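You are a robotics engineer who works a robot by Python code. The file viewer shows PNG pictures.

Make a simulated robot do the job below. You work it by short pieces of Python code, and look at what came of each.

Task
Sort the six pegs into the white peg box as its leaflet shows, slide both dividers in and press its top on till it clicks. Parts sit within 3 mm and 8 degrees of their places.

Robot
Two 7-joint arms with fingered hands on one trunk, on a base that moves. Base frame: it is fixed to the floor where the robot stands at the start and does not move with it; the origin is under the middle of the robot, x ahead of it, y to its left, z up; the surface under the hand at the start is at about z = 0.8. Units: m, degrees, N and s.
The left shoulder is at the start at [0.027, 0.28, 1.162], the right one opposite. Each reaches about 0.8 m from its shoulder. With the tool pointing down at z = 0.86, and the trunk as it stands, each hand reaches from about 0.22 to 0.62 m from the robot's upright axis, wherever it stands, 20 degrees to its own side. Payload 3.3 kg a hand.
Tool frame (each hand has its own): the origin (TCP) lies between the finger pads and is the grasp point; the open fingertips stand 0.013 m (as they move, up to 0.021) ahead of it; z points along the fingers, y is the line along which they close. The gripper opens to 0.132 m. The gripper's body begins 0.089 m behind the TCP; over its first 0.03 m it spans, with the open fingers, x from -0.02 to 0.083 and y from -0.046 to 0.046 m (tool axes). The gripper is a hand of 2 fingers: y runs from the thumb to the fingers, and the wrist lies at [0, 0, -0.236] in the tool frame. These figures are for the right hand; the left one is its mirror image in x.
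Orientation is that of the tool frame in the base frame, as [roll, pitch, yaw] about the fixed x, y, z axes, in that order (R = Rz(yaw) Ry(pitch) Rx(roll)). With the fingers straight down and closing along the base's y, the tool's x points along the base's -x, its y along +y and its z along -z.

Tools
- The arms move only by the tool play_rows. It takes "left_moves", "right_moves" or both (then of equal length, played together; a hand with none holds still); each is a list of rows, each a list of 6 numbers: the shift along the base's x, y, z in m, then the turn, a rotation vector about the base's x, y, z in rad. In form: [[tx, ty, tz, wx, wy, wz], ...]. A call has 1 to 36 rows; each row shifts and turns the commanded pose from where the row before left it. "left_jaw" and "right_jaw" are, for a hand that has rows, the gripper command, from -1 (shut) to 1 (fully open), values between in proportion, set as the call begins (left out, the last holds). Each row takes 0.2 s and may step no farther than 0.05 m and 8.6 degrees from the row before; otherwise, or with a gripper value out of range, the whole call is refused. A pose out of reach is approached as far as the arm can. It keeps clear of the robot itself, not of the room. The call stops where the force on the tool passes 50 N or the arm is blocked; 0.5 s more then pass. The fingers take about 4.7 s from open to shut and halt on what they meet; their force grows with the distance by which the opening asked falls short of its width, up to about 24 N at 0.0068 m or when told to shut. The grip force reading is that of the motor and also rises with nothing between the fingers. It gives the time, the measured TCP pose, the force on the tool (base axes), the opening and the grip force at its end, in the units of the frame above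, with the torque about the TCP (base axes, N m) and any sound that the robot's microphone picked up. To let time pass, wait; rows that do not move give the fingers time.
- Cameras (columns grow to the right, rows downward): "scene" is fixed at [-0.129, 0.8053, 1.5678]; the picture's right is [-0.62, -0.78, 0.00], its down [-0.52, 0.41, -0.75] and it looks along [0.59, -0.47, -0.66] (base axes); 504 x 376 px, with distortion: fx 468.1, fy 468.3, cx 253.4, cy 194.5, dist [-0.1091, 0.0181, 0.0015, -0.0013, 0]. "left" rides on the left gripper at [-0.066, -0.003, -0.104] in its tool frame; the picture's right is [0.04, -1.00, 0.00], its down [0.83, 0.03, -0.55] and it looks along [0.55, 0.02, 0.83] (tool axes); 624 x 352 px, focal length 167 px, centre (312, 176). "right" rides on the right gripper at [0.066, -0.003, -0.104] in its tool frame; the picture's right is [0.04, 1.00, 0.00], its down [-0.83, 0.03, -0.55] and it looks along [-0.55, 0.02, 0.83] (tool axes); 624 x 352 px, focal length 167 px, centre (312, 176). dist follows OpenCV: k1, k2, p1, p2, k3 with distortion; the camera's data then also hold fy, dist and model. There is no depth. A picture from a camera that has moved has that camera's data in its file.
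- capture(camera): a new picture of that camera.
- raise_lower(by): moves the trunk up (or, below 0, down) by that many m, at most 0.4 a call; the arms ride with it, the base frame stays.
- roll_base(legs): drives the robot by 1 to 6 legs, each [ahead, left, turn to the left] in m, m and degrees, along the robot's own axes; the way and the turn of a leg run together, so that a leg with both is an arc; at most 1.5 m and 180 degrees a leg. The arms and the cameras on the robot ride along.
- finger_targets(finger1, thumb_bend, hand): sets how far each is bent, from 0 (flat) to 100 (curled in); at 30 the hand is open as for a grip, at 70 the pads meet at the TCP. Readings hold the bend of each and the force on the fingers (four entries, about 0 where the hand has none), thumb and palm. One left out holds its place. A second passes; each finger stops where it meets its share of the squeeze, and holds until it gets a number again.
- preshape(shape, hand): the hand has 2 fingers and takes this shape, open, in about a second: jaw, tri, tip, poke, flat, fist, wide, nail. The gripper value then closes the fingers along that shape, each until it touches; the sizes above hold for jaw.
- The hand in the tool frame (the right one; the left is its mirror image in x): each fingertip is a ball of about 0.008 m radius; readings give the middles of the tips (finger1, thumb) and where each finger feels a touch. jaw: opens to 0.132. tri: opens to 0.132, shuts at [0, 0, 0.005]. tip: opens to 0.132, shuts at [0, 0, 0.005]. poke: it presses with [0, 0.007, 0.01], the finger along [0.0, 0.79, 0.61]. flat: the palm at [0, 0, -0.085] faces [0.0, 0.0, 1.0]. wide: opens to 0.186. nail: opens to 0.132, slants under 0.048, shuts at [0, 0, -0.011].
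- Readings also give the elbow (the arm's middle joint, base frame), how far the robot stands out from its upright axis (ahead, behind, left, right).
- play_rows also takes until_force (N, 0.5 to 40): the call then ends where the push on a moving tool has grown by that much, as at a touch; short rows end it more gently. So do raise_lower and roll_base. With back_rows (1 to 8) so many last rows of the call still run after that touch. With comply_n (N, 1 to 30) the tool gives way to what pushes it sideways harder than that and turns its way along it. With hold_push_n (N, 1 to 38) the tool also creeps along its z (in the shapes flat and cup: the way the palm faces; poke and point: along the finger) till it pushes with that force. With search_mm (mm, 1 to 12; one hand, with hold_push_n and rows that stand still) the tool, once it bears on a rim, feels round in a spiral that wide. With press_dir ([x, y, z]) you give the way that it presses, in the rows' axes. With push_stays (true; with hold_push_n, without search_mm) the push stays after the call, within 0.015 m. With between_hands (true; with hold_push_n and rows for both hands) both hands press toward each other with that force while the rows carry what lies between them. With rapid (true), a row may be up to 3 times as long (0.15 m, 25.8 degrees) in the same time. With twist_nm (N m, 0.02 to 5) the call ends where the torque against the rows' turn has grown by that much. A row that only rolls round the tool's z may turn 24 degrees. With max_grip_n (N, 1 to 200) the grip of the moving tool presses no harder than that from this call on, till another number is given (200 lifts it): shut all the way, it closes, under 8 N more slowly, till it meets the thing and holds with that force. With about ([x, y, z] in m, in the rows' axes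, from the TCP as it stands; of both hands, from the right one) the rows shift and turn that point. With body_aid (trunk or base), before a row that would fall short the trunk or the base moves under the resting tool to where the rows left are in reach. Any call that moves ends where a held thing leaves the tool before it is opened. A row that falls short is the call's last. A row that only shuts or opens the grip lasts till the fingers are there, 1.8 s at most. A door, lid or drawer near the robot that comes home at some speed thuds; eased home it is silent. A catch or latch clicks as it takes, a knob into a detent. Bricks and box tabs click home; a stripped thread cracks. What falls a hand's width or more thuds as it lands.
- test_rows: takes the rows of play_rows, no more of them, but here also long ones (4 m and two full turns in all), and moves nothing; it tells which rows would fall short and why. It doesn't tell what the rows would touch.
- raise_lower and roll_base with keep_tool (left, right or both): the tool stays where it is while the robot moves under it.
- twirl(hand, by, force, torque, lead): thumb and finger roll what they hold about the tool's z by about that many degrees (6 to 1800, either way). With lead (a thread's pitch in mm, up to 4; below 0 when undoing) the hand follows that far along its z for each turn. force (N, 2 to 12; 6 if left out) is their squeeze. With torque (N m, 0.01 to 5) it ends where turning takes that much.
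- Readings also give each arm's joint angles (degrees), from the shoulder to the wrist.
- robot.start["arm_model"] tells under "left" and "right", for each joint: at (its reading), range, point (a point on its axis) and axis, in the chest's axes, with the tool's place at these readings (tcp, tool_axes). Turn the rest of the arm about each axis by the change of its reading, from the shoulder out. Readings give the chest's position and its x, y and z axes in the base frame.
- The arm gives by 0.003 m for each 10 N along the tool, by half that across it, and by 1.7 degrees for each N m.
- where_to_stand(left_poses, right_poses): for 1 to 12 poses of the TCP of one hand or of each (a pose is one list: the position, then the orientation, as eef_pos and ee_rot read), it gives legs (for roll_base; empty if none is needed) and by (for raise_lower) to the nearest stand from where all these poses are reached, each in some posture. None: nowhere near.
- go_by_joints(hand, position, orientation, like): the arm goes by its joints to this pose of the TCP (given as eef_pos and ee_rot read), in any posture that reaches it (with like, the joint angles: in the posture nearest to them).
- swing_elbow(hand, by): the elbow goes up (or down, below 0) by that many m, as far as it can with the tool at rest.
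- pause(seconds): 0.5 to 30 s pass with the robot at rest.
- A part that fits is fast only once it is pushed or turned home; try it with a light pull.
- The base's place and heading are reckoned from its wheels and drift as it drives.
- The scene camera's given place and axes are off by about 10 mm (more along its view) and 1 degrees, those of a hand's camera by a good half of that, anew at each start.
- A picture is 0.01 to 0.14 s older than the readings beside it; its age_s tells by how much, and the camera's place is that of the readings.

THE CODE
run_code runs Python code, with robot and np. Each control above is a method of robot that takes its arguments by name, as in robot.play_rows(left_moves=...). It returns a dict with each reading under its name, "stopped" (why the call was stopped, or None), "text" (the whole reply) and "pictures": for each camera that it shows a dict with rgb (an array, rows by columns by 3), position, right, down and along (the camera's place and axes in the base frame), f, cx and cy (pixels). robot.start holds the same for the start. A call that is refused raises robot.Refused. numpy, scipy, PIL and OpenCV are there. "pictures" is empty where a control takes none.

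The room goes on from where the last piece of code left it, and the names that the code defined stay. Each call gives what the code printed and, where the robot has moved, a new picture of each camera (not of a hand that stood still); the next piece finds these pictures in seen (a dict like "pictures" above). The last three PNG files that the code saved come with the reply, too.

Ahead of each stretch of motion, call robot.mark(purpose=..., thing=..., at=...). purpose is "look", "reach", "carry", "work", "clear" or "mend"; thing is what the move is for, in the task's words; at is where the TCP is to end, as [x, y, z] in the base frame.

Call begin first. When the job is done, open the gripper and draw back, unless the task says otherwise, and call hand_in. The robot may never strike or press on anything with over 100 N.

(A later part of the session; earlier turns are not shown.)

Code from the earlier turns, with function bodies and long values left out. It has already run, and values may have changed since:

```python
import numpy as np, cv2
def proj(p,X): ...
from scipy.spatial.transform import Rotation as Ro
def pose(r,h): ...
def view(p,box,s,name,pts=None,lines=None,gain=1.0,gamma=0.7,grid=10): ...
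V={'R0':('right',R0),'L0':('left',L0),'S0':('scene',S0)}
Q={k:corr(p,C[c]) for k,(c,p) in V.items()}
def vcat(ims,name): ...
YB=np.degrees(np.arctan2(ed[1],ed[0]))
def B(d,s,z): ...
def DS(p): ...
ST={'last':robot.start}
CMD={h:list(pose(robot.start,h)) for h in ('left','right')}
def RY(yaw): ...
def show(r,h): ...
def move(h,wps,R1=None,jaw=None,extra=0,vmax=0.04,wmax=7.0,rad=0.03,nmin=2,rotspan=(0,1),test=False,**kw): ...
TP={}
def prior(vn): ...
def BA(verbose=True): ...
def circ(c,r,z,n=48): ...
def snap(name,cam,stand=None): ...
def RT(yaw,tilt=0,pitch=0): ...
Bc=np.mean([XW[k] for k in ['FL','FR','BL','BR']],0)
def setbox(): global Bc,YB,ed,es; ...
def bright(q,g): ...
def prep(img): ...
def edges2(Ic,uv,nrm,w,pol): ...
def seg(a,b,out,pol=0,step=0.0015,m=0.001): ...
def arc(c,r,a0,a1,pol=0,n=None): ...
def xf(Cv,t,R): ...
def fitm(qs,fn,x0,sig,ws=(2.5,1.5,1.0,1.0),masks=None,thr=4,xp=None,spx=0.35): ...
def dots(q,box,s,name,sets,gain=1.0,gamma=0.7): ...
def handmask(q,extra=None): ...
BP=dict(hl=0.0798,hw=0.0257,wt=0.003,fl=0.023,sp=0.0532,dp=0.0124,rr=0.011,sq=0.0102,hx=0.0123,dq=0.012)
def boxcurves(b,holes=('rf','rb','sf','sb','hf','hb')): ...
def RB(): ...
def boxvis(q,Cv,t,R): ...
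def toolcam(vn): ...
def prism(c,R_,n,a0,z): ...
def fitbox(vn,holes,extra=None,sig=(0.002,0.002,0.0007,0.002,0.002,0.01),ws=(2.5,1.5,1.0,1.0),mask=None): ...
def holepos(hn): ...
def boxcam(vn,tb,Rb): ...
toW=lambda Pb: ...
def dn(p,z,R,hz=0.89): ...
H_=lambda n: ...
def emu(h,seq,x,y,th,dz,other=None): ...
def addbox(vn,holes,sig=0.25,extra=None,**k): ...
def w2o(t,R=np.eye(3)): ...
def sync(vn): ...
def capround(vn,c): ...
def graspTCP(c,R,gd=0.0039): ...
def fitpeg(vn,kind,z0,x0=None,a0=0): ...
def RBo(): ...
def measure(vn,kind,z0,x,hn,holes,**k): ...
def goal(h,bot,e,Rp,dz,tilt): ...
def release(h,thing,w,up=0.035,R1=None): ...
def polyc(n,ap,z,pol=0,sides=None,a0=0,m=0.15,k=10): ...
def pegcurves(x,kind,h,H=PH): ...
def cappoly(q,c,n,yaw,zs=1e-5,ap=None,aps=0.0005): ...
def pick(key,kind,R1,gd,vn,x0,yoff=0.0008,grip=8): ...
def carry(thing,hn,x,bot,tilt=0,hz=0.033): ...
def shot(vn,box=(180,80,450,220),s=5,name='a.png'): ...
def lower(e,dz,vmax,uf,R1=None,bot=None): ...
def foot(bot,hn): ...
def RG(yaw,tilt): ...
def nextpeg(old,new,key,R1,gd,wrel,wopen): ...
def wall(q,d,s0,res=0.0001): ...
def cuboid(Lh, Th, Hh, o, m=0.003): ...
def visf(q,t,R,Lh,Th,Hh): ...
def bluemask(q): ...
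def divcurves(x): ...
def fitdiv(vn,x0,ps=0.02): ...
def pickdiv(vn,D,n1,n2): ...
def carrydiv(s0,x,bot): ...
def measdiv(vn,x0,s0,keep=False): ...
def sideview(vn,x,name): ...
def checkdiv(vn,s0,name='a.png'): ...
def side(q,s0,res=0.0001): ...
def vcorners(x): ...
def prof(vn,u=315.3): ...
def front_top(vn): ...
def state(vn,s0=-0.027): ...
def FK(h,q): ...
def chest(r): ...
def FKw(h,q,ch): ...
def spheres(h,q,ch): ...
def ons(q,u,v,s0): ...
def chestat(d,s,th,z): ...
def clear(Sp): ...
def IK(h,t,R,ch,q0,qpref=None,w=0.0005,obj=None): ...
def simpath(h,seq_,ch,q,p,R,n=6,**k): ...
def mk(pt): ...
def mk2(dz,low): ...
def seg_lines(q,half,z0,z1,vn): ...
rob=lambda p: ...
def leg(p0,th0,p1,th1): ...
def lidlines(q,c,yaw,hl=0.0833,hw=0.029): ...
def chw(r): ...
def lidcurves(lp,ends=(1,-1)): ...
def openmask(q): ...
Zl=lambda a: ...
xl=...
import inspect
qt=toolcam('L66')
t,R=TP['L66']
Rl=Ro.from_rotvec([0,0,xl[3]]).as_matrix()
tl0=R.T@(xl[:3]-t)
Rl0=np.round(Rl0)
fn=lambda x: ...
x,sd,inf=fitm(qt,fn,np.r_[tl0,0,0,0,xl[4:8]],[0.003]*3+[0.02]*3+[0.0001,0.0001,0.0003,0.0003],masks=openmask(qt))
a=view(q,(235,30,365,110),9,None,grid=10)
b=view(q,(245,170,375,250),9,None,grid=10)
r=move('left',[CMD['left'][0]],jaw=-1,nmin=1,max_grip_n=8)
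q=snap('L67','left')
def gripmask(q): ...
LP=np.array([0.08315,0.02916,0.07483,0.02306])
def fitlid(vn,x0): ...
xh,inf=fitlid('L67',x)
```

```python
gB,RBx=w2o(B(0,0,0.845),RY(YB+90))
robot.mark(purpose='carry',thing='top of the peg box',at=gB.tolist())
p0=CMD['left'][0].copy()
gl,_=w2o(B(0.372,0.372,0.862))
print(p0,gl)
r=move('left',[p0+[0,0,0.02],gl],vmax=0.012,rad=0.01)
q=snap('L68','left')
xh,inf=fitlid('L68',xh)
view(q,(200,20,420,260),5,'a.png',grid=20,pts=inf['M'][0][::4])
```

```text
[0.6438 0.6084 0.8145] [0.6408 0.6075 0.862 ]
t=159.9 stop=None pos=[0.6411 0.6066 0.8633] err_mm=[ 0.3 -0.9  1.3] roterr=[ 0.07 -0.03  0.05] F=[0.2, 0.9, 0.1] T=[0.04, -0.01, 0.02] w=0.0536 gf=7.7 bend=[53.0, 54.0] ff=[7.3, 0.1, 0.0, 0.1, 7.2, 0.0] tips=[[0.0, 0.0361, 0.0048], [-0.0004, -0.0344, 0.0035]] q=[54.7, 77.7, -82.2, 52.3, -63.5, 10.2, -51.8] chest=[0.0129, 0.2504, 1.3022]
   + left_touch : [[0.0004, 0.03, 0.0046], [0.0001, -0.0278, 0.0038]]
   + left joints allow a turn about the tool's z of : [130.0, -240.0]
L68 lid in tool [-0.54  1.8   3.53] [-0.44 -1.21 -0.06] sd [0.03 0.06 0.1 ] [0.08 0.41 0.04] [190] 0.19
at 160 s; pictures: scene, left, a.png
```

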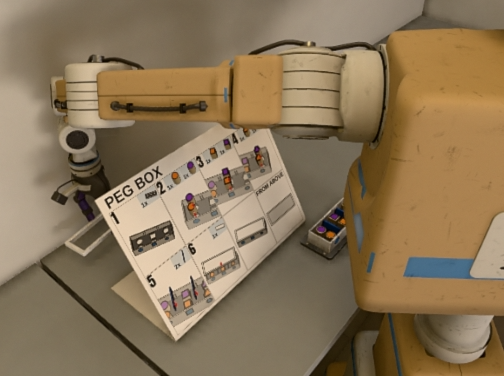

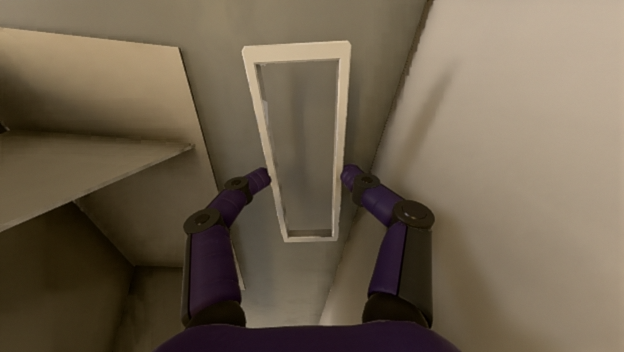

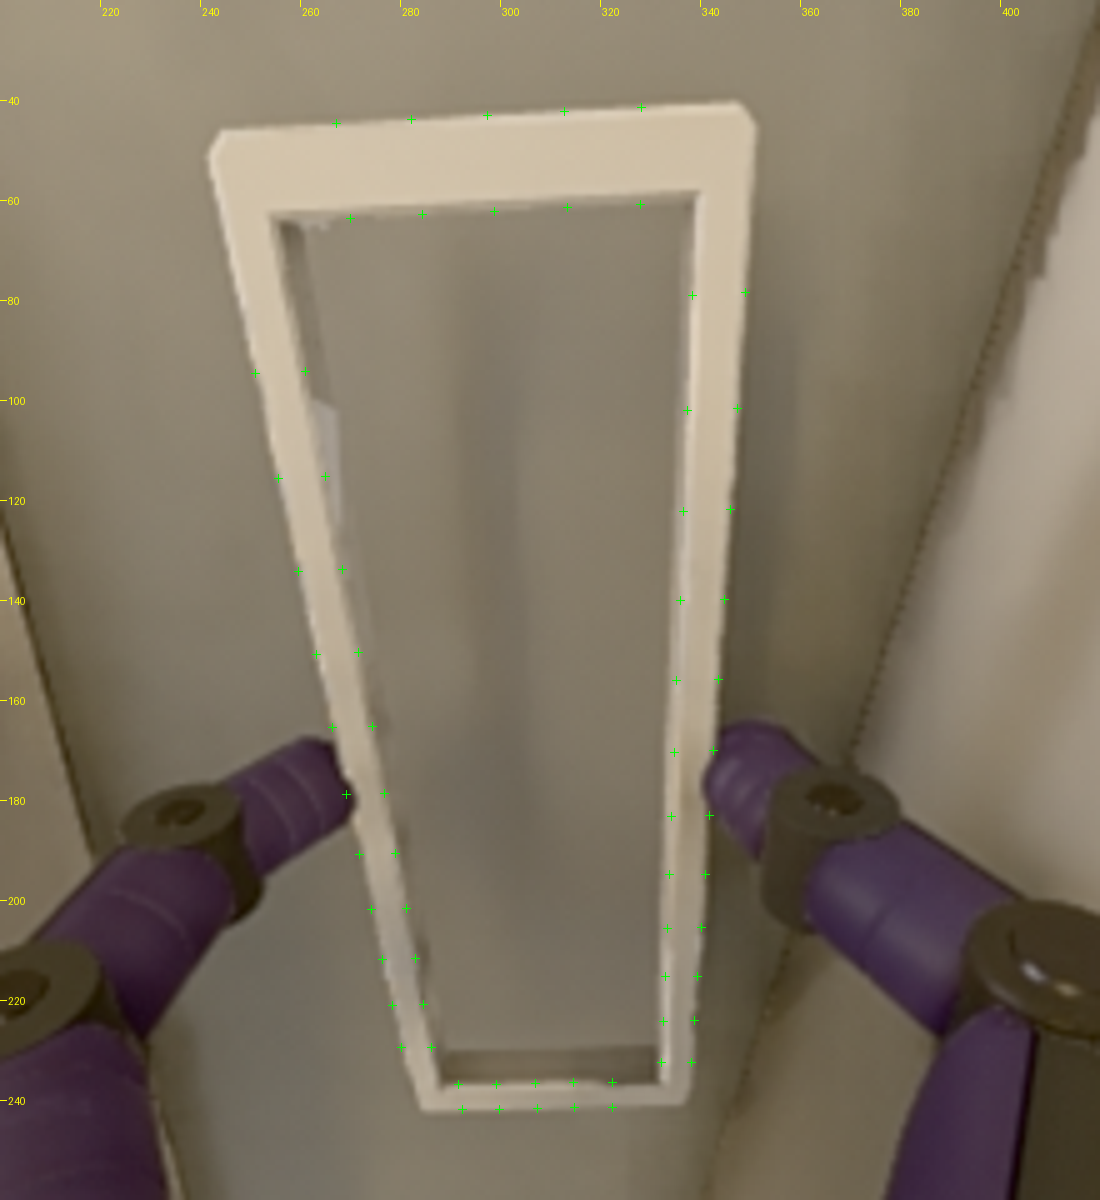

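```python
r=robot.raise_lower(by=0.165);ST['last']=r
for h in ('left','right'):CMD[h]=list(pose(r,h))
show(r,'left')
q=snap('L69','left');sync('L69')
xh,inf=fitlid('L69',xh)
print(DS(TP['L69'][0]),TP['L69'][0])
wps=[w2o(p)[0] for p in (B(0.345,0.35,1.108),B(0.22,0.22,1.115),B(0.12,0.12,1.105),B(0,0,0.97),B(0,0,0.875))]
move('left',wps,RBx,test=True,vmax=0.035)
view(q,(0,0,624,352),2,'a.png',grid=50)
```

```text
t=162.3 stop=None pos=[0.6397 0.6064 1.0269] err_mm=[0. 0. 0.] roterr=[0. 0. 0.] F=[-0.4, -0.5, -0.2] T=[0.02, -0.04, 0.05] w=0.0536 gf=8.1 bend=[53.0, 54.0] ff=[7.3, 0.0, 0.1, 0.0, 7.1, 0.0] tips=[[0.0, 0.0361, 0.0048], [-0.0004, -0.0344, 0.0035]] q=[45.2, 76.0, -66.8, 48.7, -67.8, 5.7, -56.7] chest=[0.0139, 0.2517, 1.4669]
   + left_touch : [[-0.0002, 0.0299, 0.0046], [0.0001, -0.0291, 0.004]]
L69 lid in tool [-0.53  1.7   3.48] [-0.49 -0.78  0.01] sd [0.03 0.05 0.09] [0.08 0.34 0.04] [205] 0.18
[0.3706 0.3715 1.027 ] [0.6387 0.6059 1.027 ]
31 every row is in reach
at 162 s; pictures: scene, right, left, a.png
```

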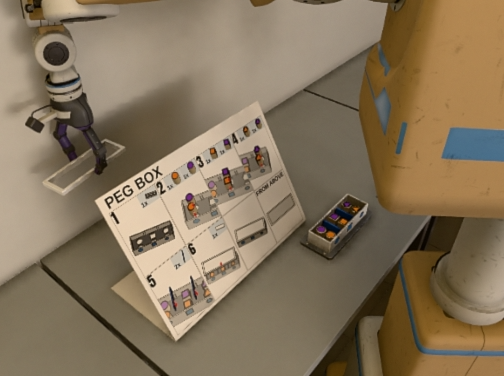

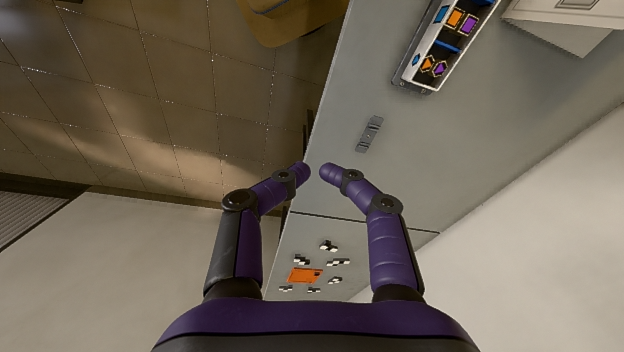

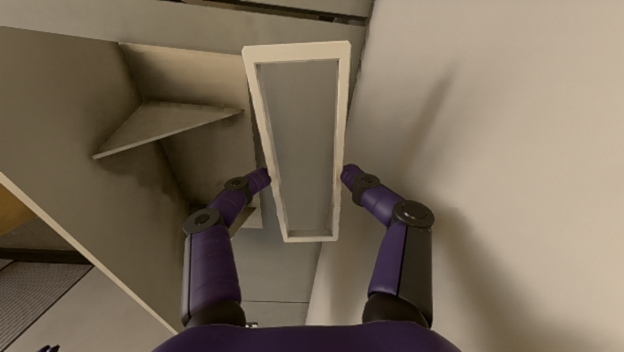

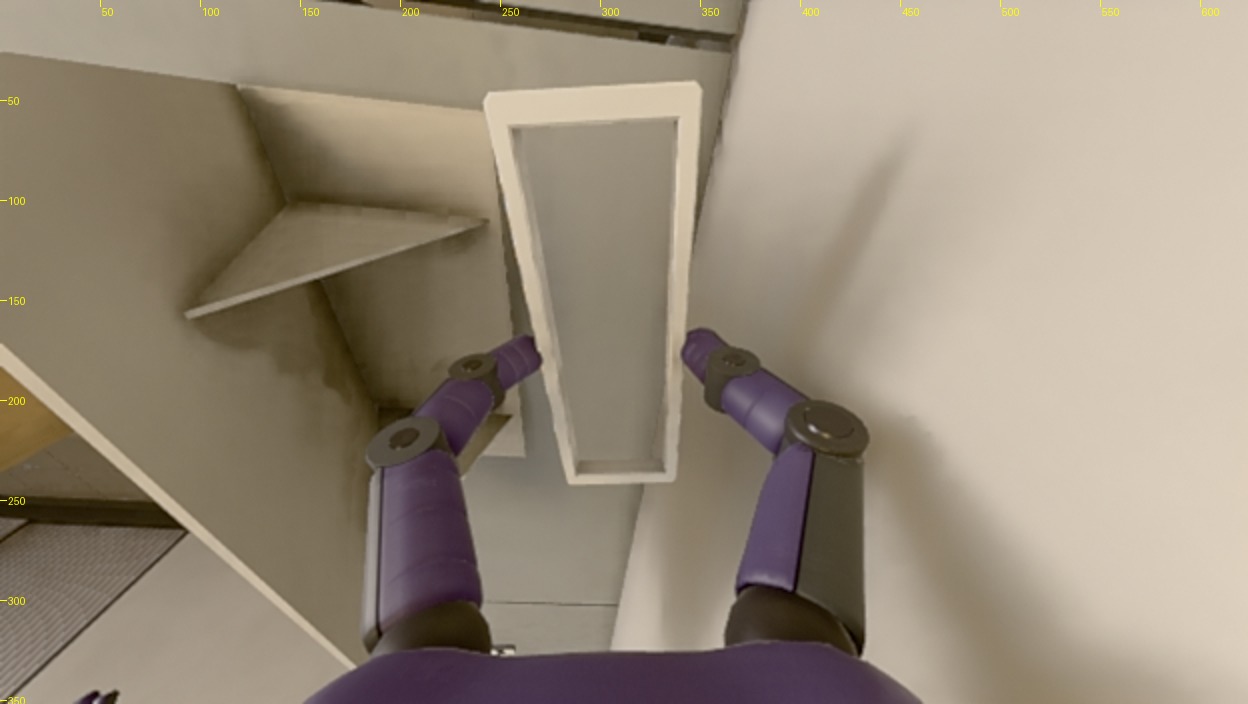

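```python
wps=[w2o(p)[0] for p in (B(0.345,0.35,1.108),B(0.22,0.22,1.116),B(0.12,0.12,1.105),B(0.002,0,0.97),B(0.002,0,0.885))]
r=move('left',wps,RBx,vmax=0.033)
q=snap('L70','left');sync('L70')
xh,inf=fitlid('L70',xh)
print(DS(TP['L70'][0]))
view(q,(200,20,420,260),5,'a.png',grid=20,lines=[lidlines(q,Bc,YB,0.0833,0.0292),lidlines(q,Bc,YB,0.080,0.0259)])
view(q,(200,20,420,260),5,'b.png',grid=20)
```

```text
t=169.6 stop=None pos=[0.3589 0.1648 0.8853] err_mm=[ 0.6 -0.6  0.3] roterr=[0.37 0.18 0.03] F=[-0.5, -0.5, -0.5] T=[0.01, 0.01, -0.01] w=0.0536 gf=8.5 bend=[53.0, 54.0] ff=[7.2, 0.1, 0.1, 0.0, 7.1, 0.0] tips=[[0.0, 0.0361, 0.0048], [-0.0004, -0.0344, 0.0035]] q=[61.4, 12.0, -116.0, 71.8, -51.5, -17.2, 24.0] chest=[0.0113, 0.2483, 1.4661]
   + left_touch : [[0.0001, 0.0292, 0.0052], [0.0, -0.028, 0.0035]]
   + left joints allow a turn about the tool's z of : [210.0, -310.0]
L70 lid in tool [-0.48  1.79  3.39] [-0.47 -1.51 -0.07] sd [0.03 0.05 0.09] [0.08 0.36 0.04] [217] 0.18
[0.0021 0.     0.8854]
at 170 s; pictures: scene, left, a.png, b.png
```

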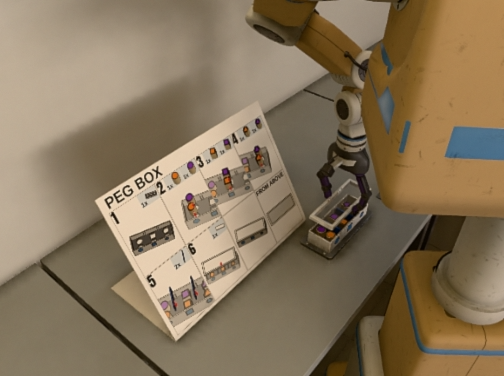

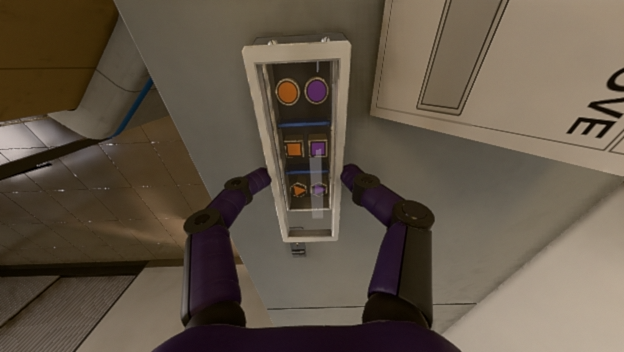

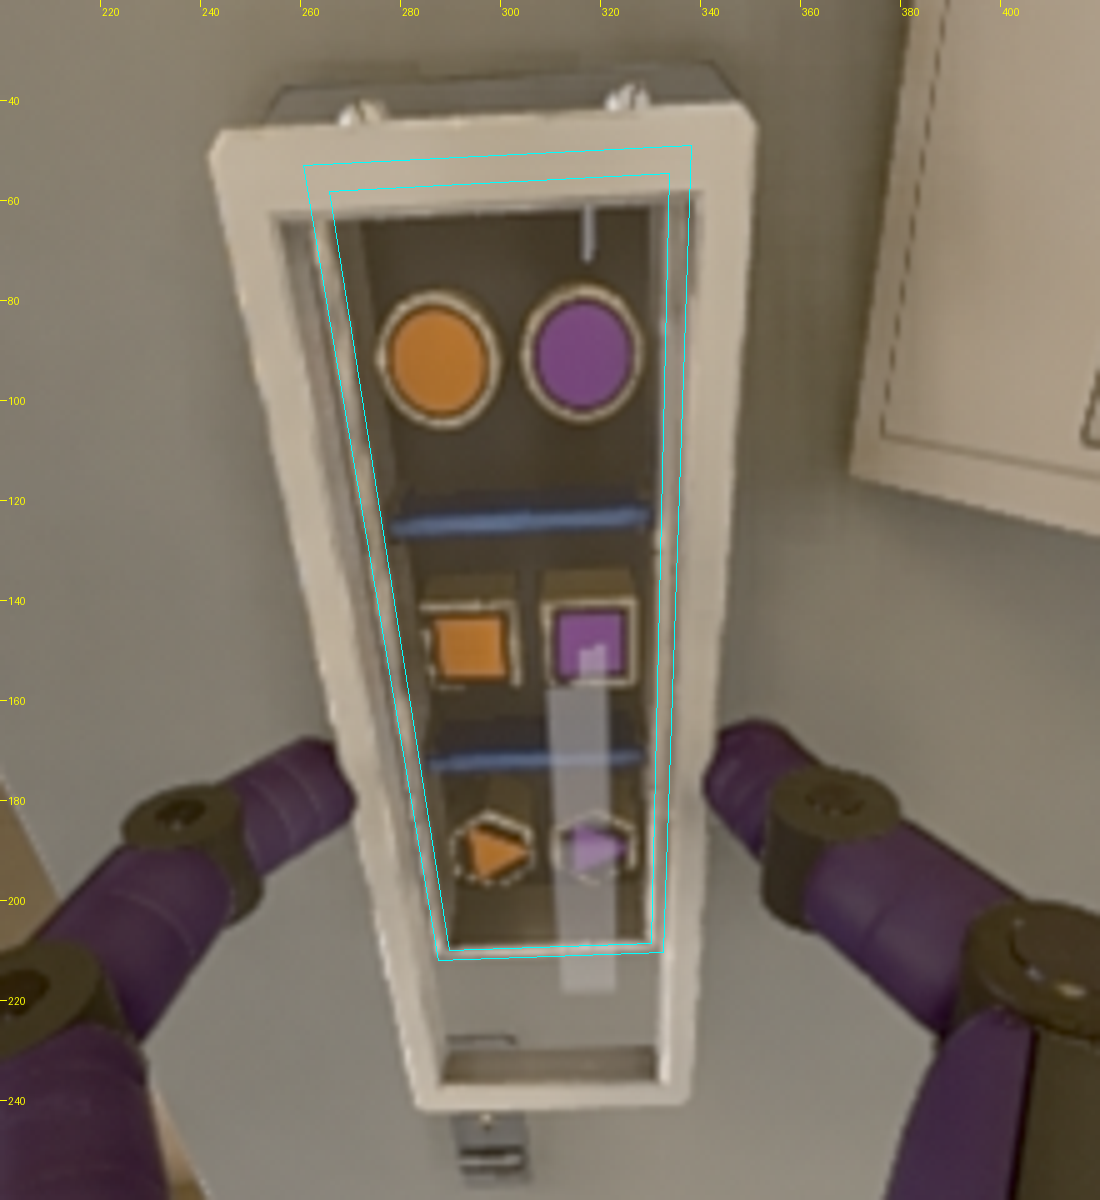

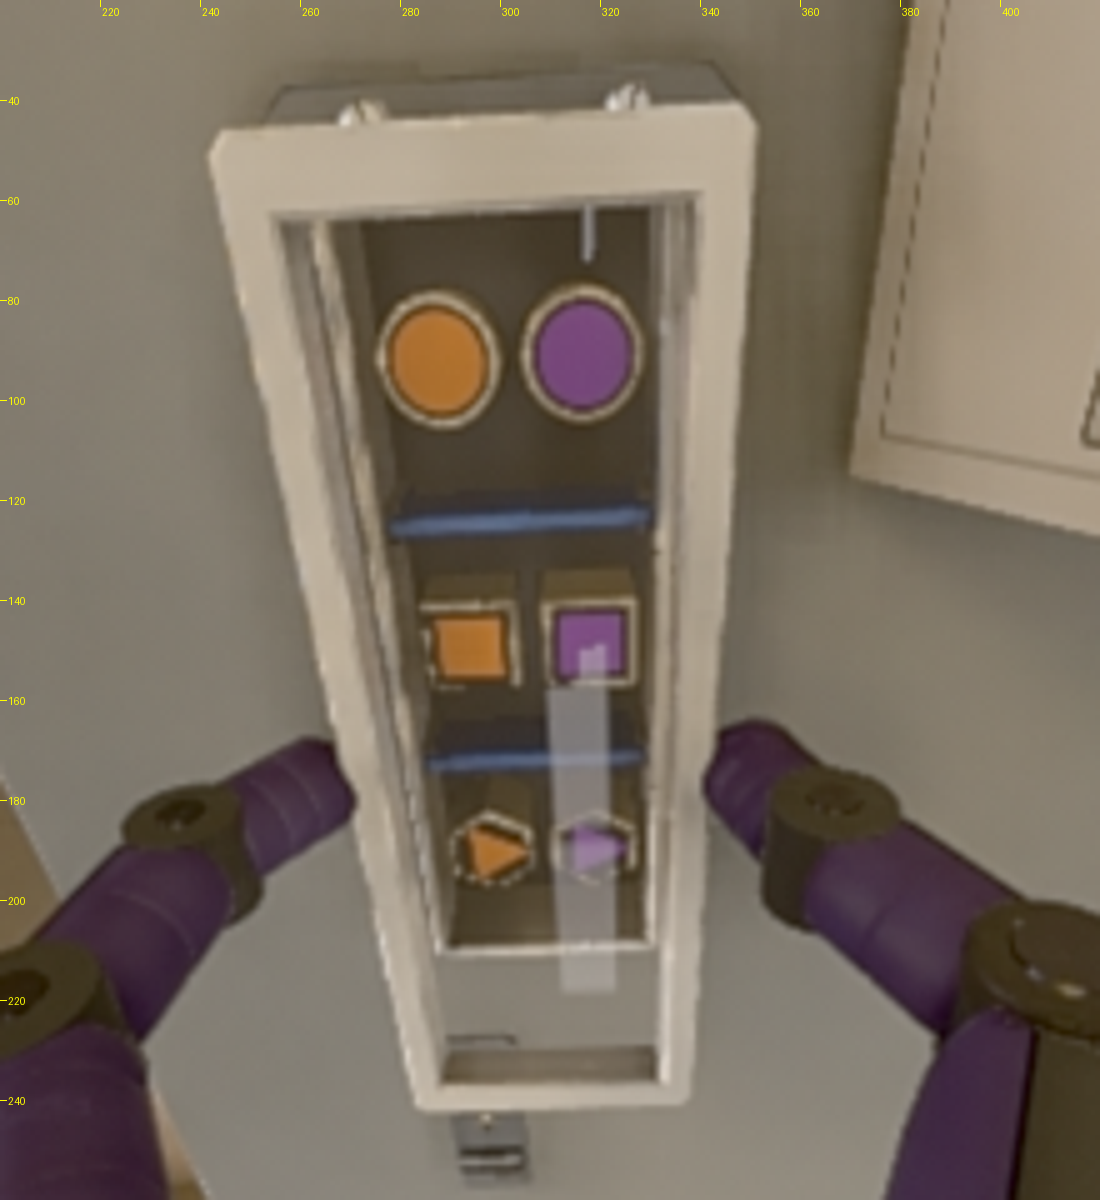

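```python
print([(k,DS(TP[k][0]).round(3).tolist()) for k in V if k in TP and int(''.join(c for c in k if c.isdigit()) or 0)>=54])
print(BP)
qr=snap('R70','right');qs=snap('S70','scene')
a=view(qr,(340,0,560,130),5,None,grid=20)
b=view(qs,(280,160,400,270),9,None,grid=20)
vcat([a,b],'a.png')
```

```text
[('R54', [-0.001, -0.028, 0.857]), ('L54', [-0.119, 0.232, 1.009]), ('R55', [-0.001, -0.028, 0.856]), ('L55', [-0.119, 0.232, 1.009]), ('R56', [0.0, -0.027, 0.85]), ('L56', [-0.12, 0.232, 1.009]), ('R57', [0.0, -0.027, 0.85]), ('R58', [-0.0, -0.028, 0.852]), ('L58', [-0.119, 0.232, 1.009]), ('R59', [-0.0, -0.028, 0.852]), ('L59', [-0.119, 0.232, 1.009]), ('R60', [-0.001, -0.028, 0.842]), ('L60', [-0.119, 0.232, 1.009]), ('R61', [-0.001, -0.027, 0.871]), ('L61', [-0.119, 0.232, 1.009]), ('L62', [-0.12, 0.23, 1.175]), ('R62', [-0.001, -0.028, 1.035]), ('L63', [0.046, 0.02, 1.173]), ('R63', [-0.179, -0.155, 1.036]), ('L64', [0.374, 0.374, 1.035]), ('L65', [0.374, 0.374, 0.872]), ('L66', [0.375, 0.372, 0.814]), ('L67', [0.374, 0.372, 0.815]), ('L68', [0.372, 0.372, 0.863]), ('L69', [0.371, 0.372, 1.027]), ('L70', [0.002, 0.0, 0.885])]
{'hl': np.float64(0.07998336189967997), 'hw': np.float64(0.02574482946105024), 'wt': np.float64(0.0035067190424657208), 'fl': np.float64(0.023726749355367418), 'sp': np.float64(0.05399038596546937), 'dp': np.float64(0.012493764992597557), 'rr': np.float64(0.011040937359832559), 'sq': 0.0101, 'hx': np.float64(0.012328157171615221), 'dq': np.float64(0.012141498608655961)}
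at 170 s; pictures: a.png
```

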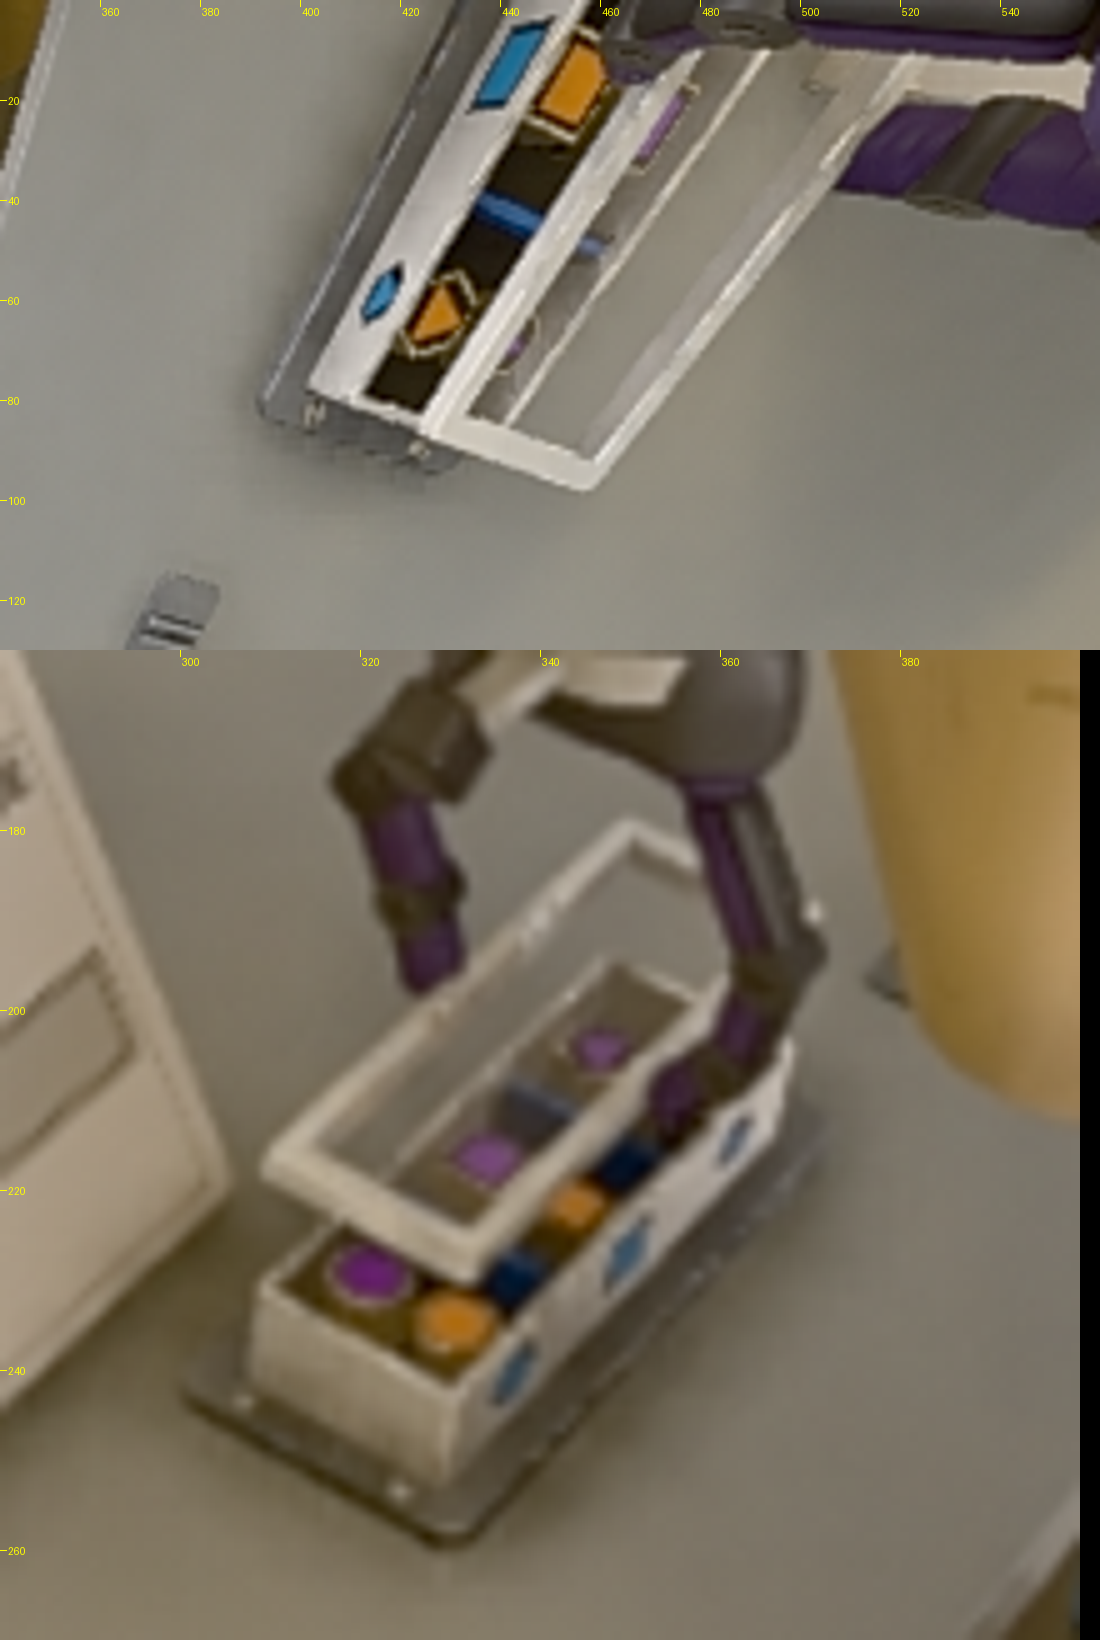

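```python
tb,Rb,inf=fitbox('R61',())
qb=boxcam('R61',tb,Rb)
view(qb,(220,30,400,260),5,'b.png',grid=20,pts=inf['M'][0][::3])
LM={}
for hn in ('rf','rb','sf','sb'):
    c=holepos(hn);c[2]=-0.006
    if hn[0]=='r': fn=lambda x:arc([x[0],x[1],-0.006],x[2],0,351,pol=-1,n=40);x0=[c[0],c[1],0.008];sg=[0.001,0.001,0.0006]
    else: fn=lambda x:xf(polyc(4,x[2],0,pol=-1),np.array([x[0],x[1],-0.006]),Zl(x[3]));x0=[c[0],c[1],0.0072,0];sg=[0.001,0.001,0.0006,0.03]
    x,sd,i2=fitm(qb,fn,x0,sg,ws=(1.5,1,1),masks=handmask(qb),thr=3)
    print(hn,(x[:2]-c[:2])*1000,x[2:]*1000,sd*1000,i2['n'],i2['med']);LM[hn]=x
```

```text
R61 box off [ 0.34  0.14 -0.52] [ 0.   -0.05 -0.09] sd [0.06 0.09 0.11] [191] 0.18
rf [-0.0112  0.5924] [7.8159] [0.0907 0.0878 0.0623] [40] 0.09295742066071638
rb [0.4215 0.4723] [7.5735] [0.1114 0.103  0.0734] [39] 0.10065620024489075
sf [-0.0716  0.3515] [ 6.55   -2.7242] [ 0.0854  0.0879  0.0612 17.0981] [40] 0.09377105400355612
sb [-2.3414  0.0213] [ 6.4597 -1.7162] [ 0.181   0.1156  0.109  23.3853] [25] 0.11455591205530569
at 170 s; pictures: b.png
```

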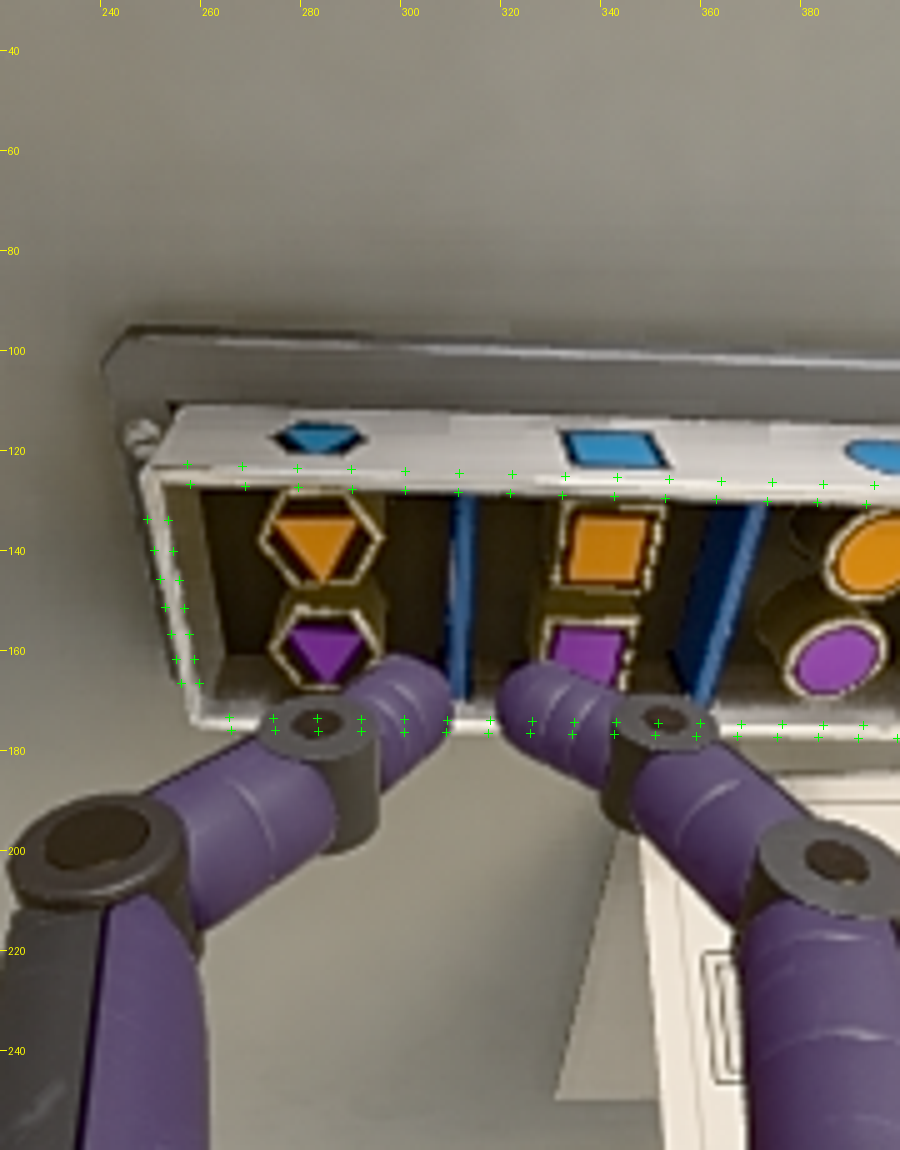

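```python
def winmask(qt,xh,dz=0.009,er=0):
    Rl=Rl0@Ro.from_rotvec(xh[3:6]).as_matrix();m=np.ones(qt['rgb'].shape[:2],np.uint8);ms=[]
    for z in (0,-dz):
        P=np.array([[LP[3],LP[2],z],[-LP[3],LP[2],z],[-LP[3],-LP[2],z],[LP[3],-LP[2],z]])@Rl.T+xh[:3]
        k=np.zeros_like(m);cv2.fillConvexPoly(k,np.round((proj(qt,P)-0.5)*16).astype(np.int32),1,shift=4);ms.append(k)
    k=ms[0]&ms[1]
    if er:k=cv2.erode(k,np.ones((3,3),np.uint8))
    return 1-k
def lmcurves(r1=0.0078,r2=0.0065,rim=True,caps=True):
    Cs=[]
    if rim:
        for sg in (1,-1):Cs.append(seg([sg*BP['hw'],-0.076,0],[sg*BP['hw'],0.076,0],[sg,0,0],1,0.003))
        Cs+=[seg([-0.022,-BP['hl'],0],[0.022,-BP['hl'],0],[0,-1,0],1,0.002),seg([-0.022,-BP['hl']-BP['wt'],0],[0.022,-BP['hl']-BP['wt'],0],[0,-1,0],-1,0.002)]
    if caps:
        for hn,o in (('rf',(-0.0001,0.0003)),('rb',(0.0002,0.0002))):
            c=holepos(hn)+[o[0],o[1],0];Cs.append(arc([c[0],c[1],-0.006],r1,0,351,pol=-1,n=30))
        for hn in ('sf','sb'):
            c=holepos(hn);Cs.append(xf(polyc(4,r2,0,pol=-1,k=6,sides=None if hn=='sf' else (0,1,2)),np.array([c[0],c[1],-0.006]),np.eye(3)))
    return np.vstack(Cs)
def fitthru(vn,xh,rim=True,caps=True,sig=(0.002,0.002,0.0007,0.002,0.002,0.01)):
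    q=Q[vn];mk=winmask(toolcam(vn),xh)
    fn=lambda x:xf(lmcurves(x[6],x[7],rim,caps),Bc+RB()@x[:3],RB()@Ro.from_rotvec(x[3:6]).as_matrix())
    x,sd,inf=fitm(q,fn,[0,0,-0.0005,0,0,0,0.0078,0.0065],list(sig)+[0.0003,0.0003],ws=(2,1.2,1,1),masks=mk,thr=3)
    tb=Bc+RB()@x[:3];Rb=RB()@Ro.from_rotvec(x[3:6]).as_matrix();t,R=TP[vn]
    tt,Rt=Rb.T@(t-tb),Rb.T@R
    tl=tt+Rt@xh[:3];Rl=Rt@Rl0@Ro.from_rotvec(xh[3:6]).as_matrix()
    print(vn,'box off',(x[:3]*1000).round(2),np.degrees(x[3:6]).round(2),'sd',(sd[:3]*1000).round(2),inf['n'],round(inf['med'],2),'| tool',(tt*1000).round(2),'LID in box',(tl*1000).round(2),np.degrees(Ro.from_matrix(Rl).as_rotvec()).round(2))
    return tt,Rt,tl,Rl,inf
fitthru('L70',xh,True,False);fitthru('L70',xh,False,True)
tt,Rt,tl,Rl,inf=fitthru('L70',xh)
view(Q['L70'],(240,40,370,230),7,'a.png',grid=20,pts=inf['E'][0][::2])
```

```text
L70 box off [-0.71  0.84 -0.08] [ 0.04  0.02 -0.2 ] sd [0.05 0.32 0.25] [140] 0.1 | tool [ 2.84 -0.75 48.92] LID in box [ 1.05 -0.26 45.54] [-0.19 -1.4   0.08]
L70 box off [-0.32  0.81 -0.1 ] [ 0.02 -0.01  0.01] sd [0.11 0.07 0.29] [102] 0.1 | tool [ 2.47 -0.75 48.94] LID in box [ 0.67 -0.25 45.56] [-0.17 -1.38 -0.13]
L70 box off [-0.63  0.8  -0.13] [ 0.04 -0.   -0.23] sd [0.04 0.06 0.15] [239] 0.1 | tool [ 2.78 -0.72 48.96] LID in box [ 0.99 -0.23 45.59] [-0.18 -1.38  0.11]
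at 170 s; pictures: a.png
```

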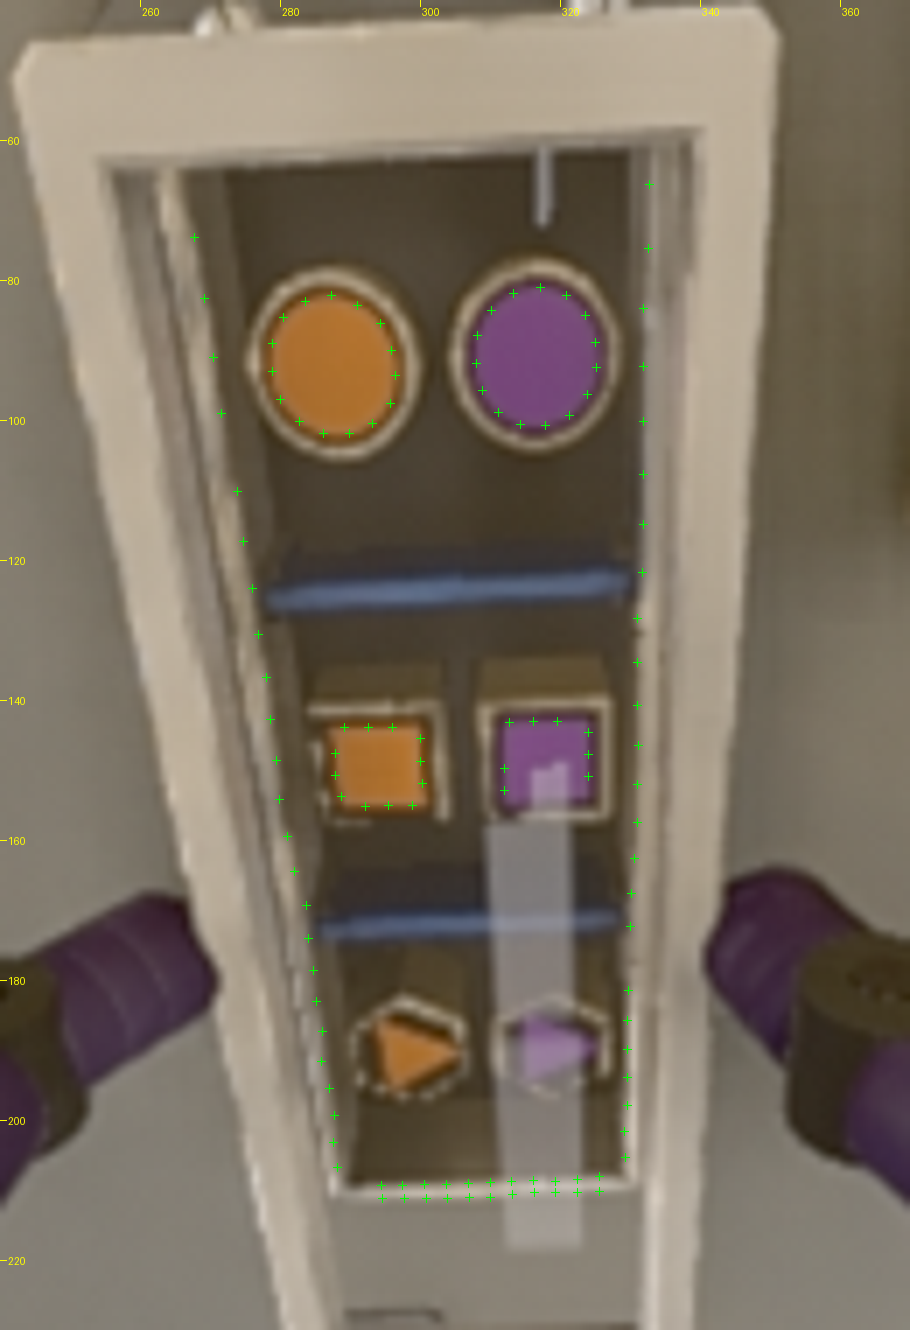

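```python
dlt=np.array([-0.0009,0.00025,0.0165-tl[2]])
gt=CMD['left'][0]+RBo()@dlt
Rn=Ro.from_rotvec(RBo()@np.radians([0.1,0.3,-0.05])).as_matrix()@CMD['left'][1]
r=move('left',[gt],Rn,vmax=0.01,extra=2)
q=snap('L71','left')
xh,inf=fitlid('L71',xh)
tt,Rt,tl,Rl,inf=fitthru('L71',xh,False,True)
view(q,(220,20,400,260),5,'a.png',grid=20,pts=inf['E'][0][::2])
qr=snap('R71','right');qs=snap('S71','scene')
a=view(qr,(370,0,520,110),7,None,grid=20)
b=view(qs,(290,175,390,265),10,None,grid=20)
vcat([a,b],'b.png')
```

```text
t=171.1 stop=None pos=[0.359  0.1663 0.8559] err_mm=[ 1.5  0.8 -0.4] roterr=[ 0.04 -0.32  0.13] F=[0.4, 0.1, -0.5] T=[0.01, 0.01, 0.01] w=0.0536 gf=8.1 bend=[53.0, 54.0] ff=[7.2, 0.0, 0.0, 0.0, 7.2, 0.0] tips=[[0.0, 0.0361, 0.0048], [-0.0004, -0.0344, 0.0035]] q=[57.5, 9.2, -117.5, 63.3, -47.5, -15.3, 19.8] chest=[0.0112, 0.2483, 1.4661]
   + left_mean force : [-0.07, -0.22, -0.35]
   + left_touch : [[-0.0007, 0.03, 0.0054], [-0.0003, -0.0278, 0.0041]]
   + right_mean force : [-0.42, -0.74, 0.13]
   + left joints allow a turn about the tool's z of : [210.0, -300.0]
L71 lid in tool [-0.48  1.62  3.52] [-0.42 -0.69 -0.04] sd [0.03 0.05 0.09] [0.08 0.34 0.04] [220] 0.18
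L71 box off [ 0.21  0.62 -0.69] [ 0.03 -0.02 -0.14] sd [0.09 0.06 0.24] [99] 0.1 | tool [ 1.86  0.23 20.16] LID in box [ 0.23  0.72 16.65] [-0.14 -0.5   0.06]
at 171 s; pictures: scene, left, a.png, b.png
```

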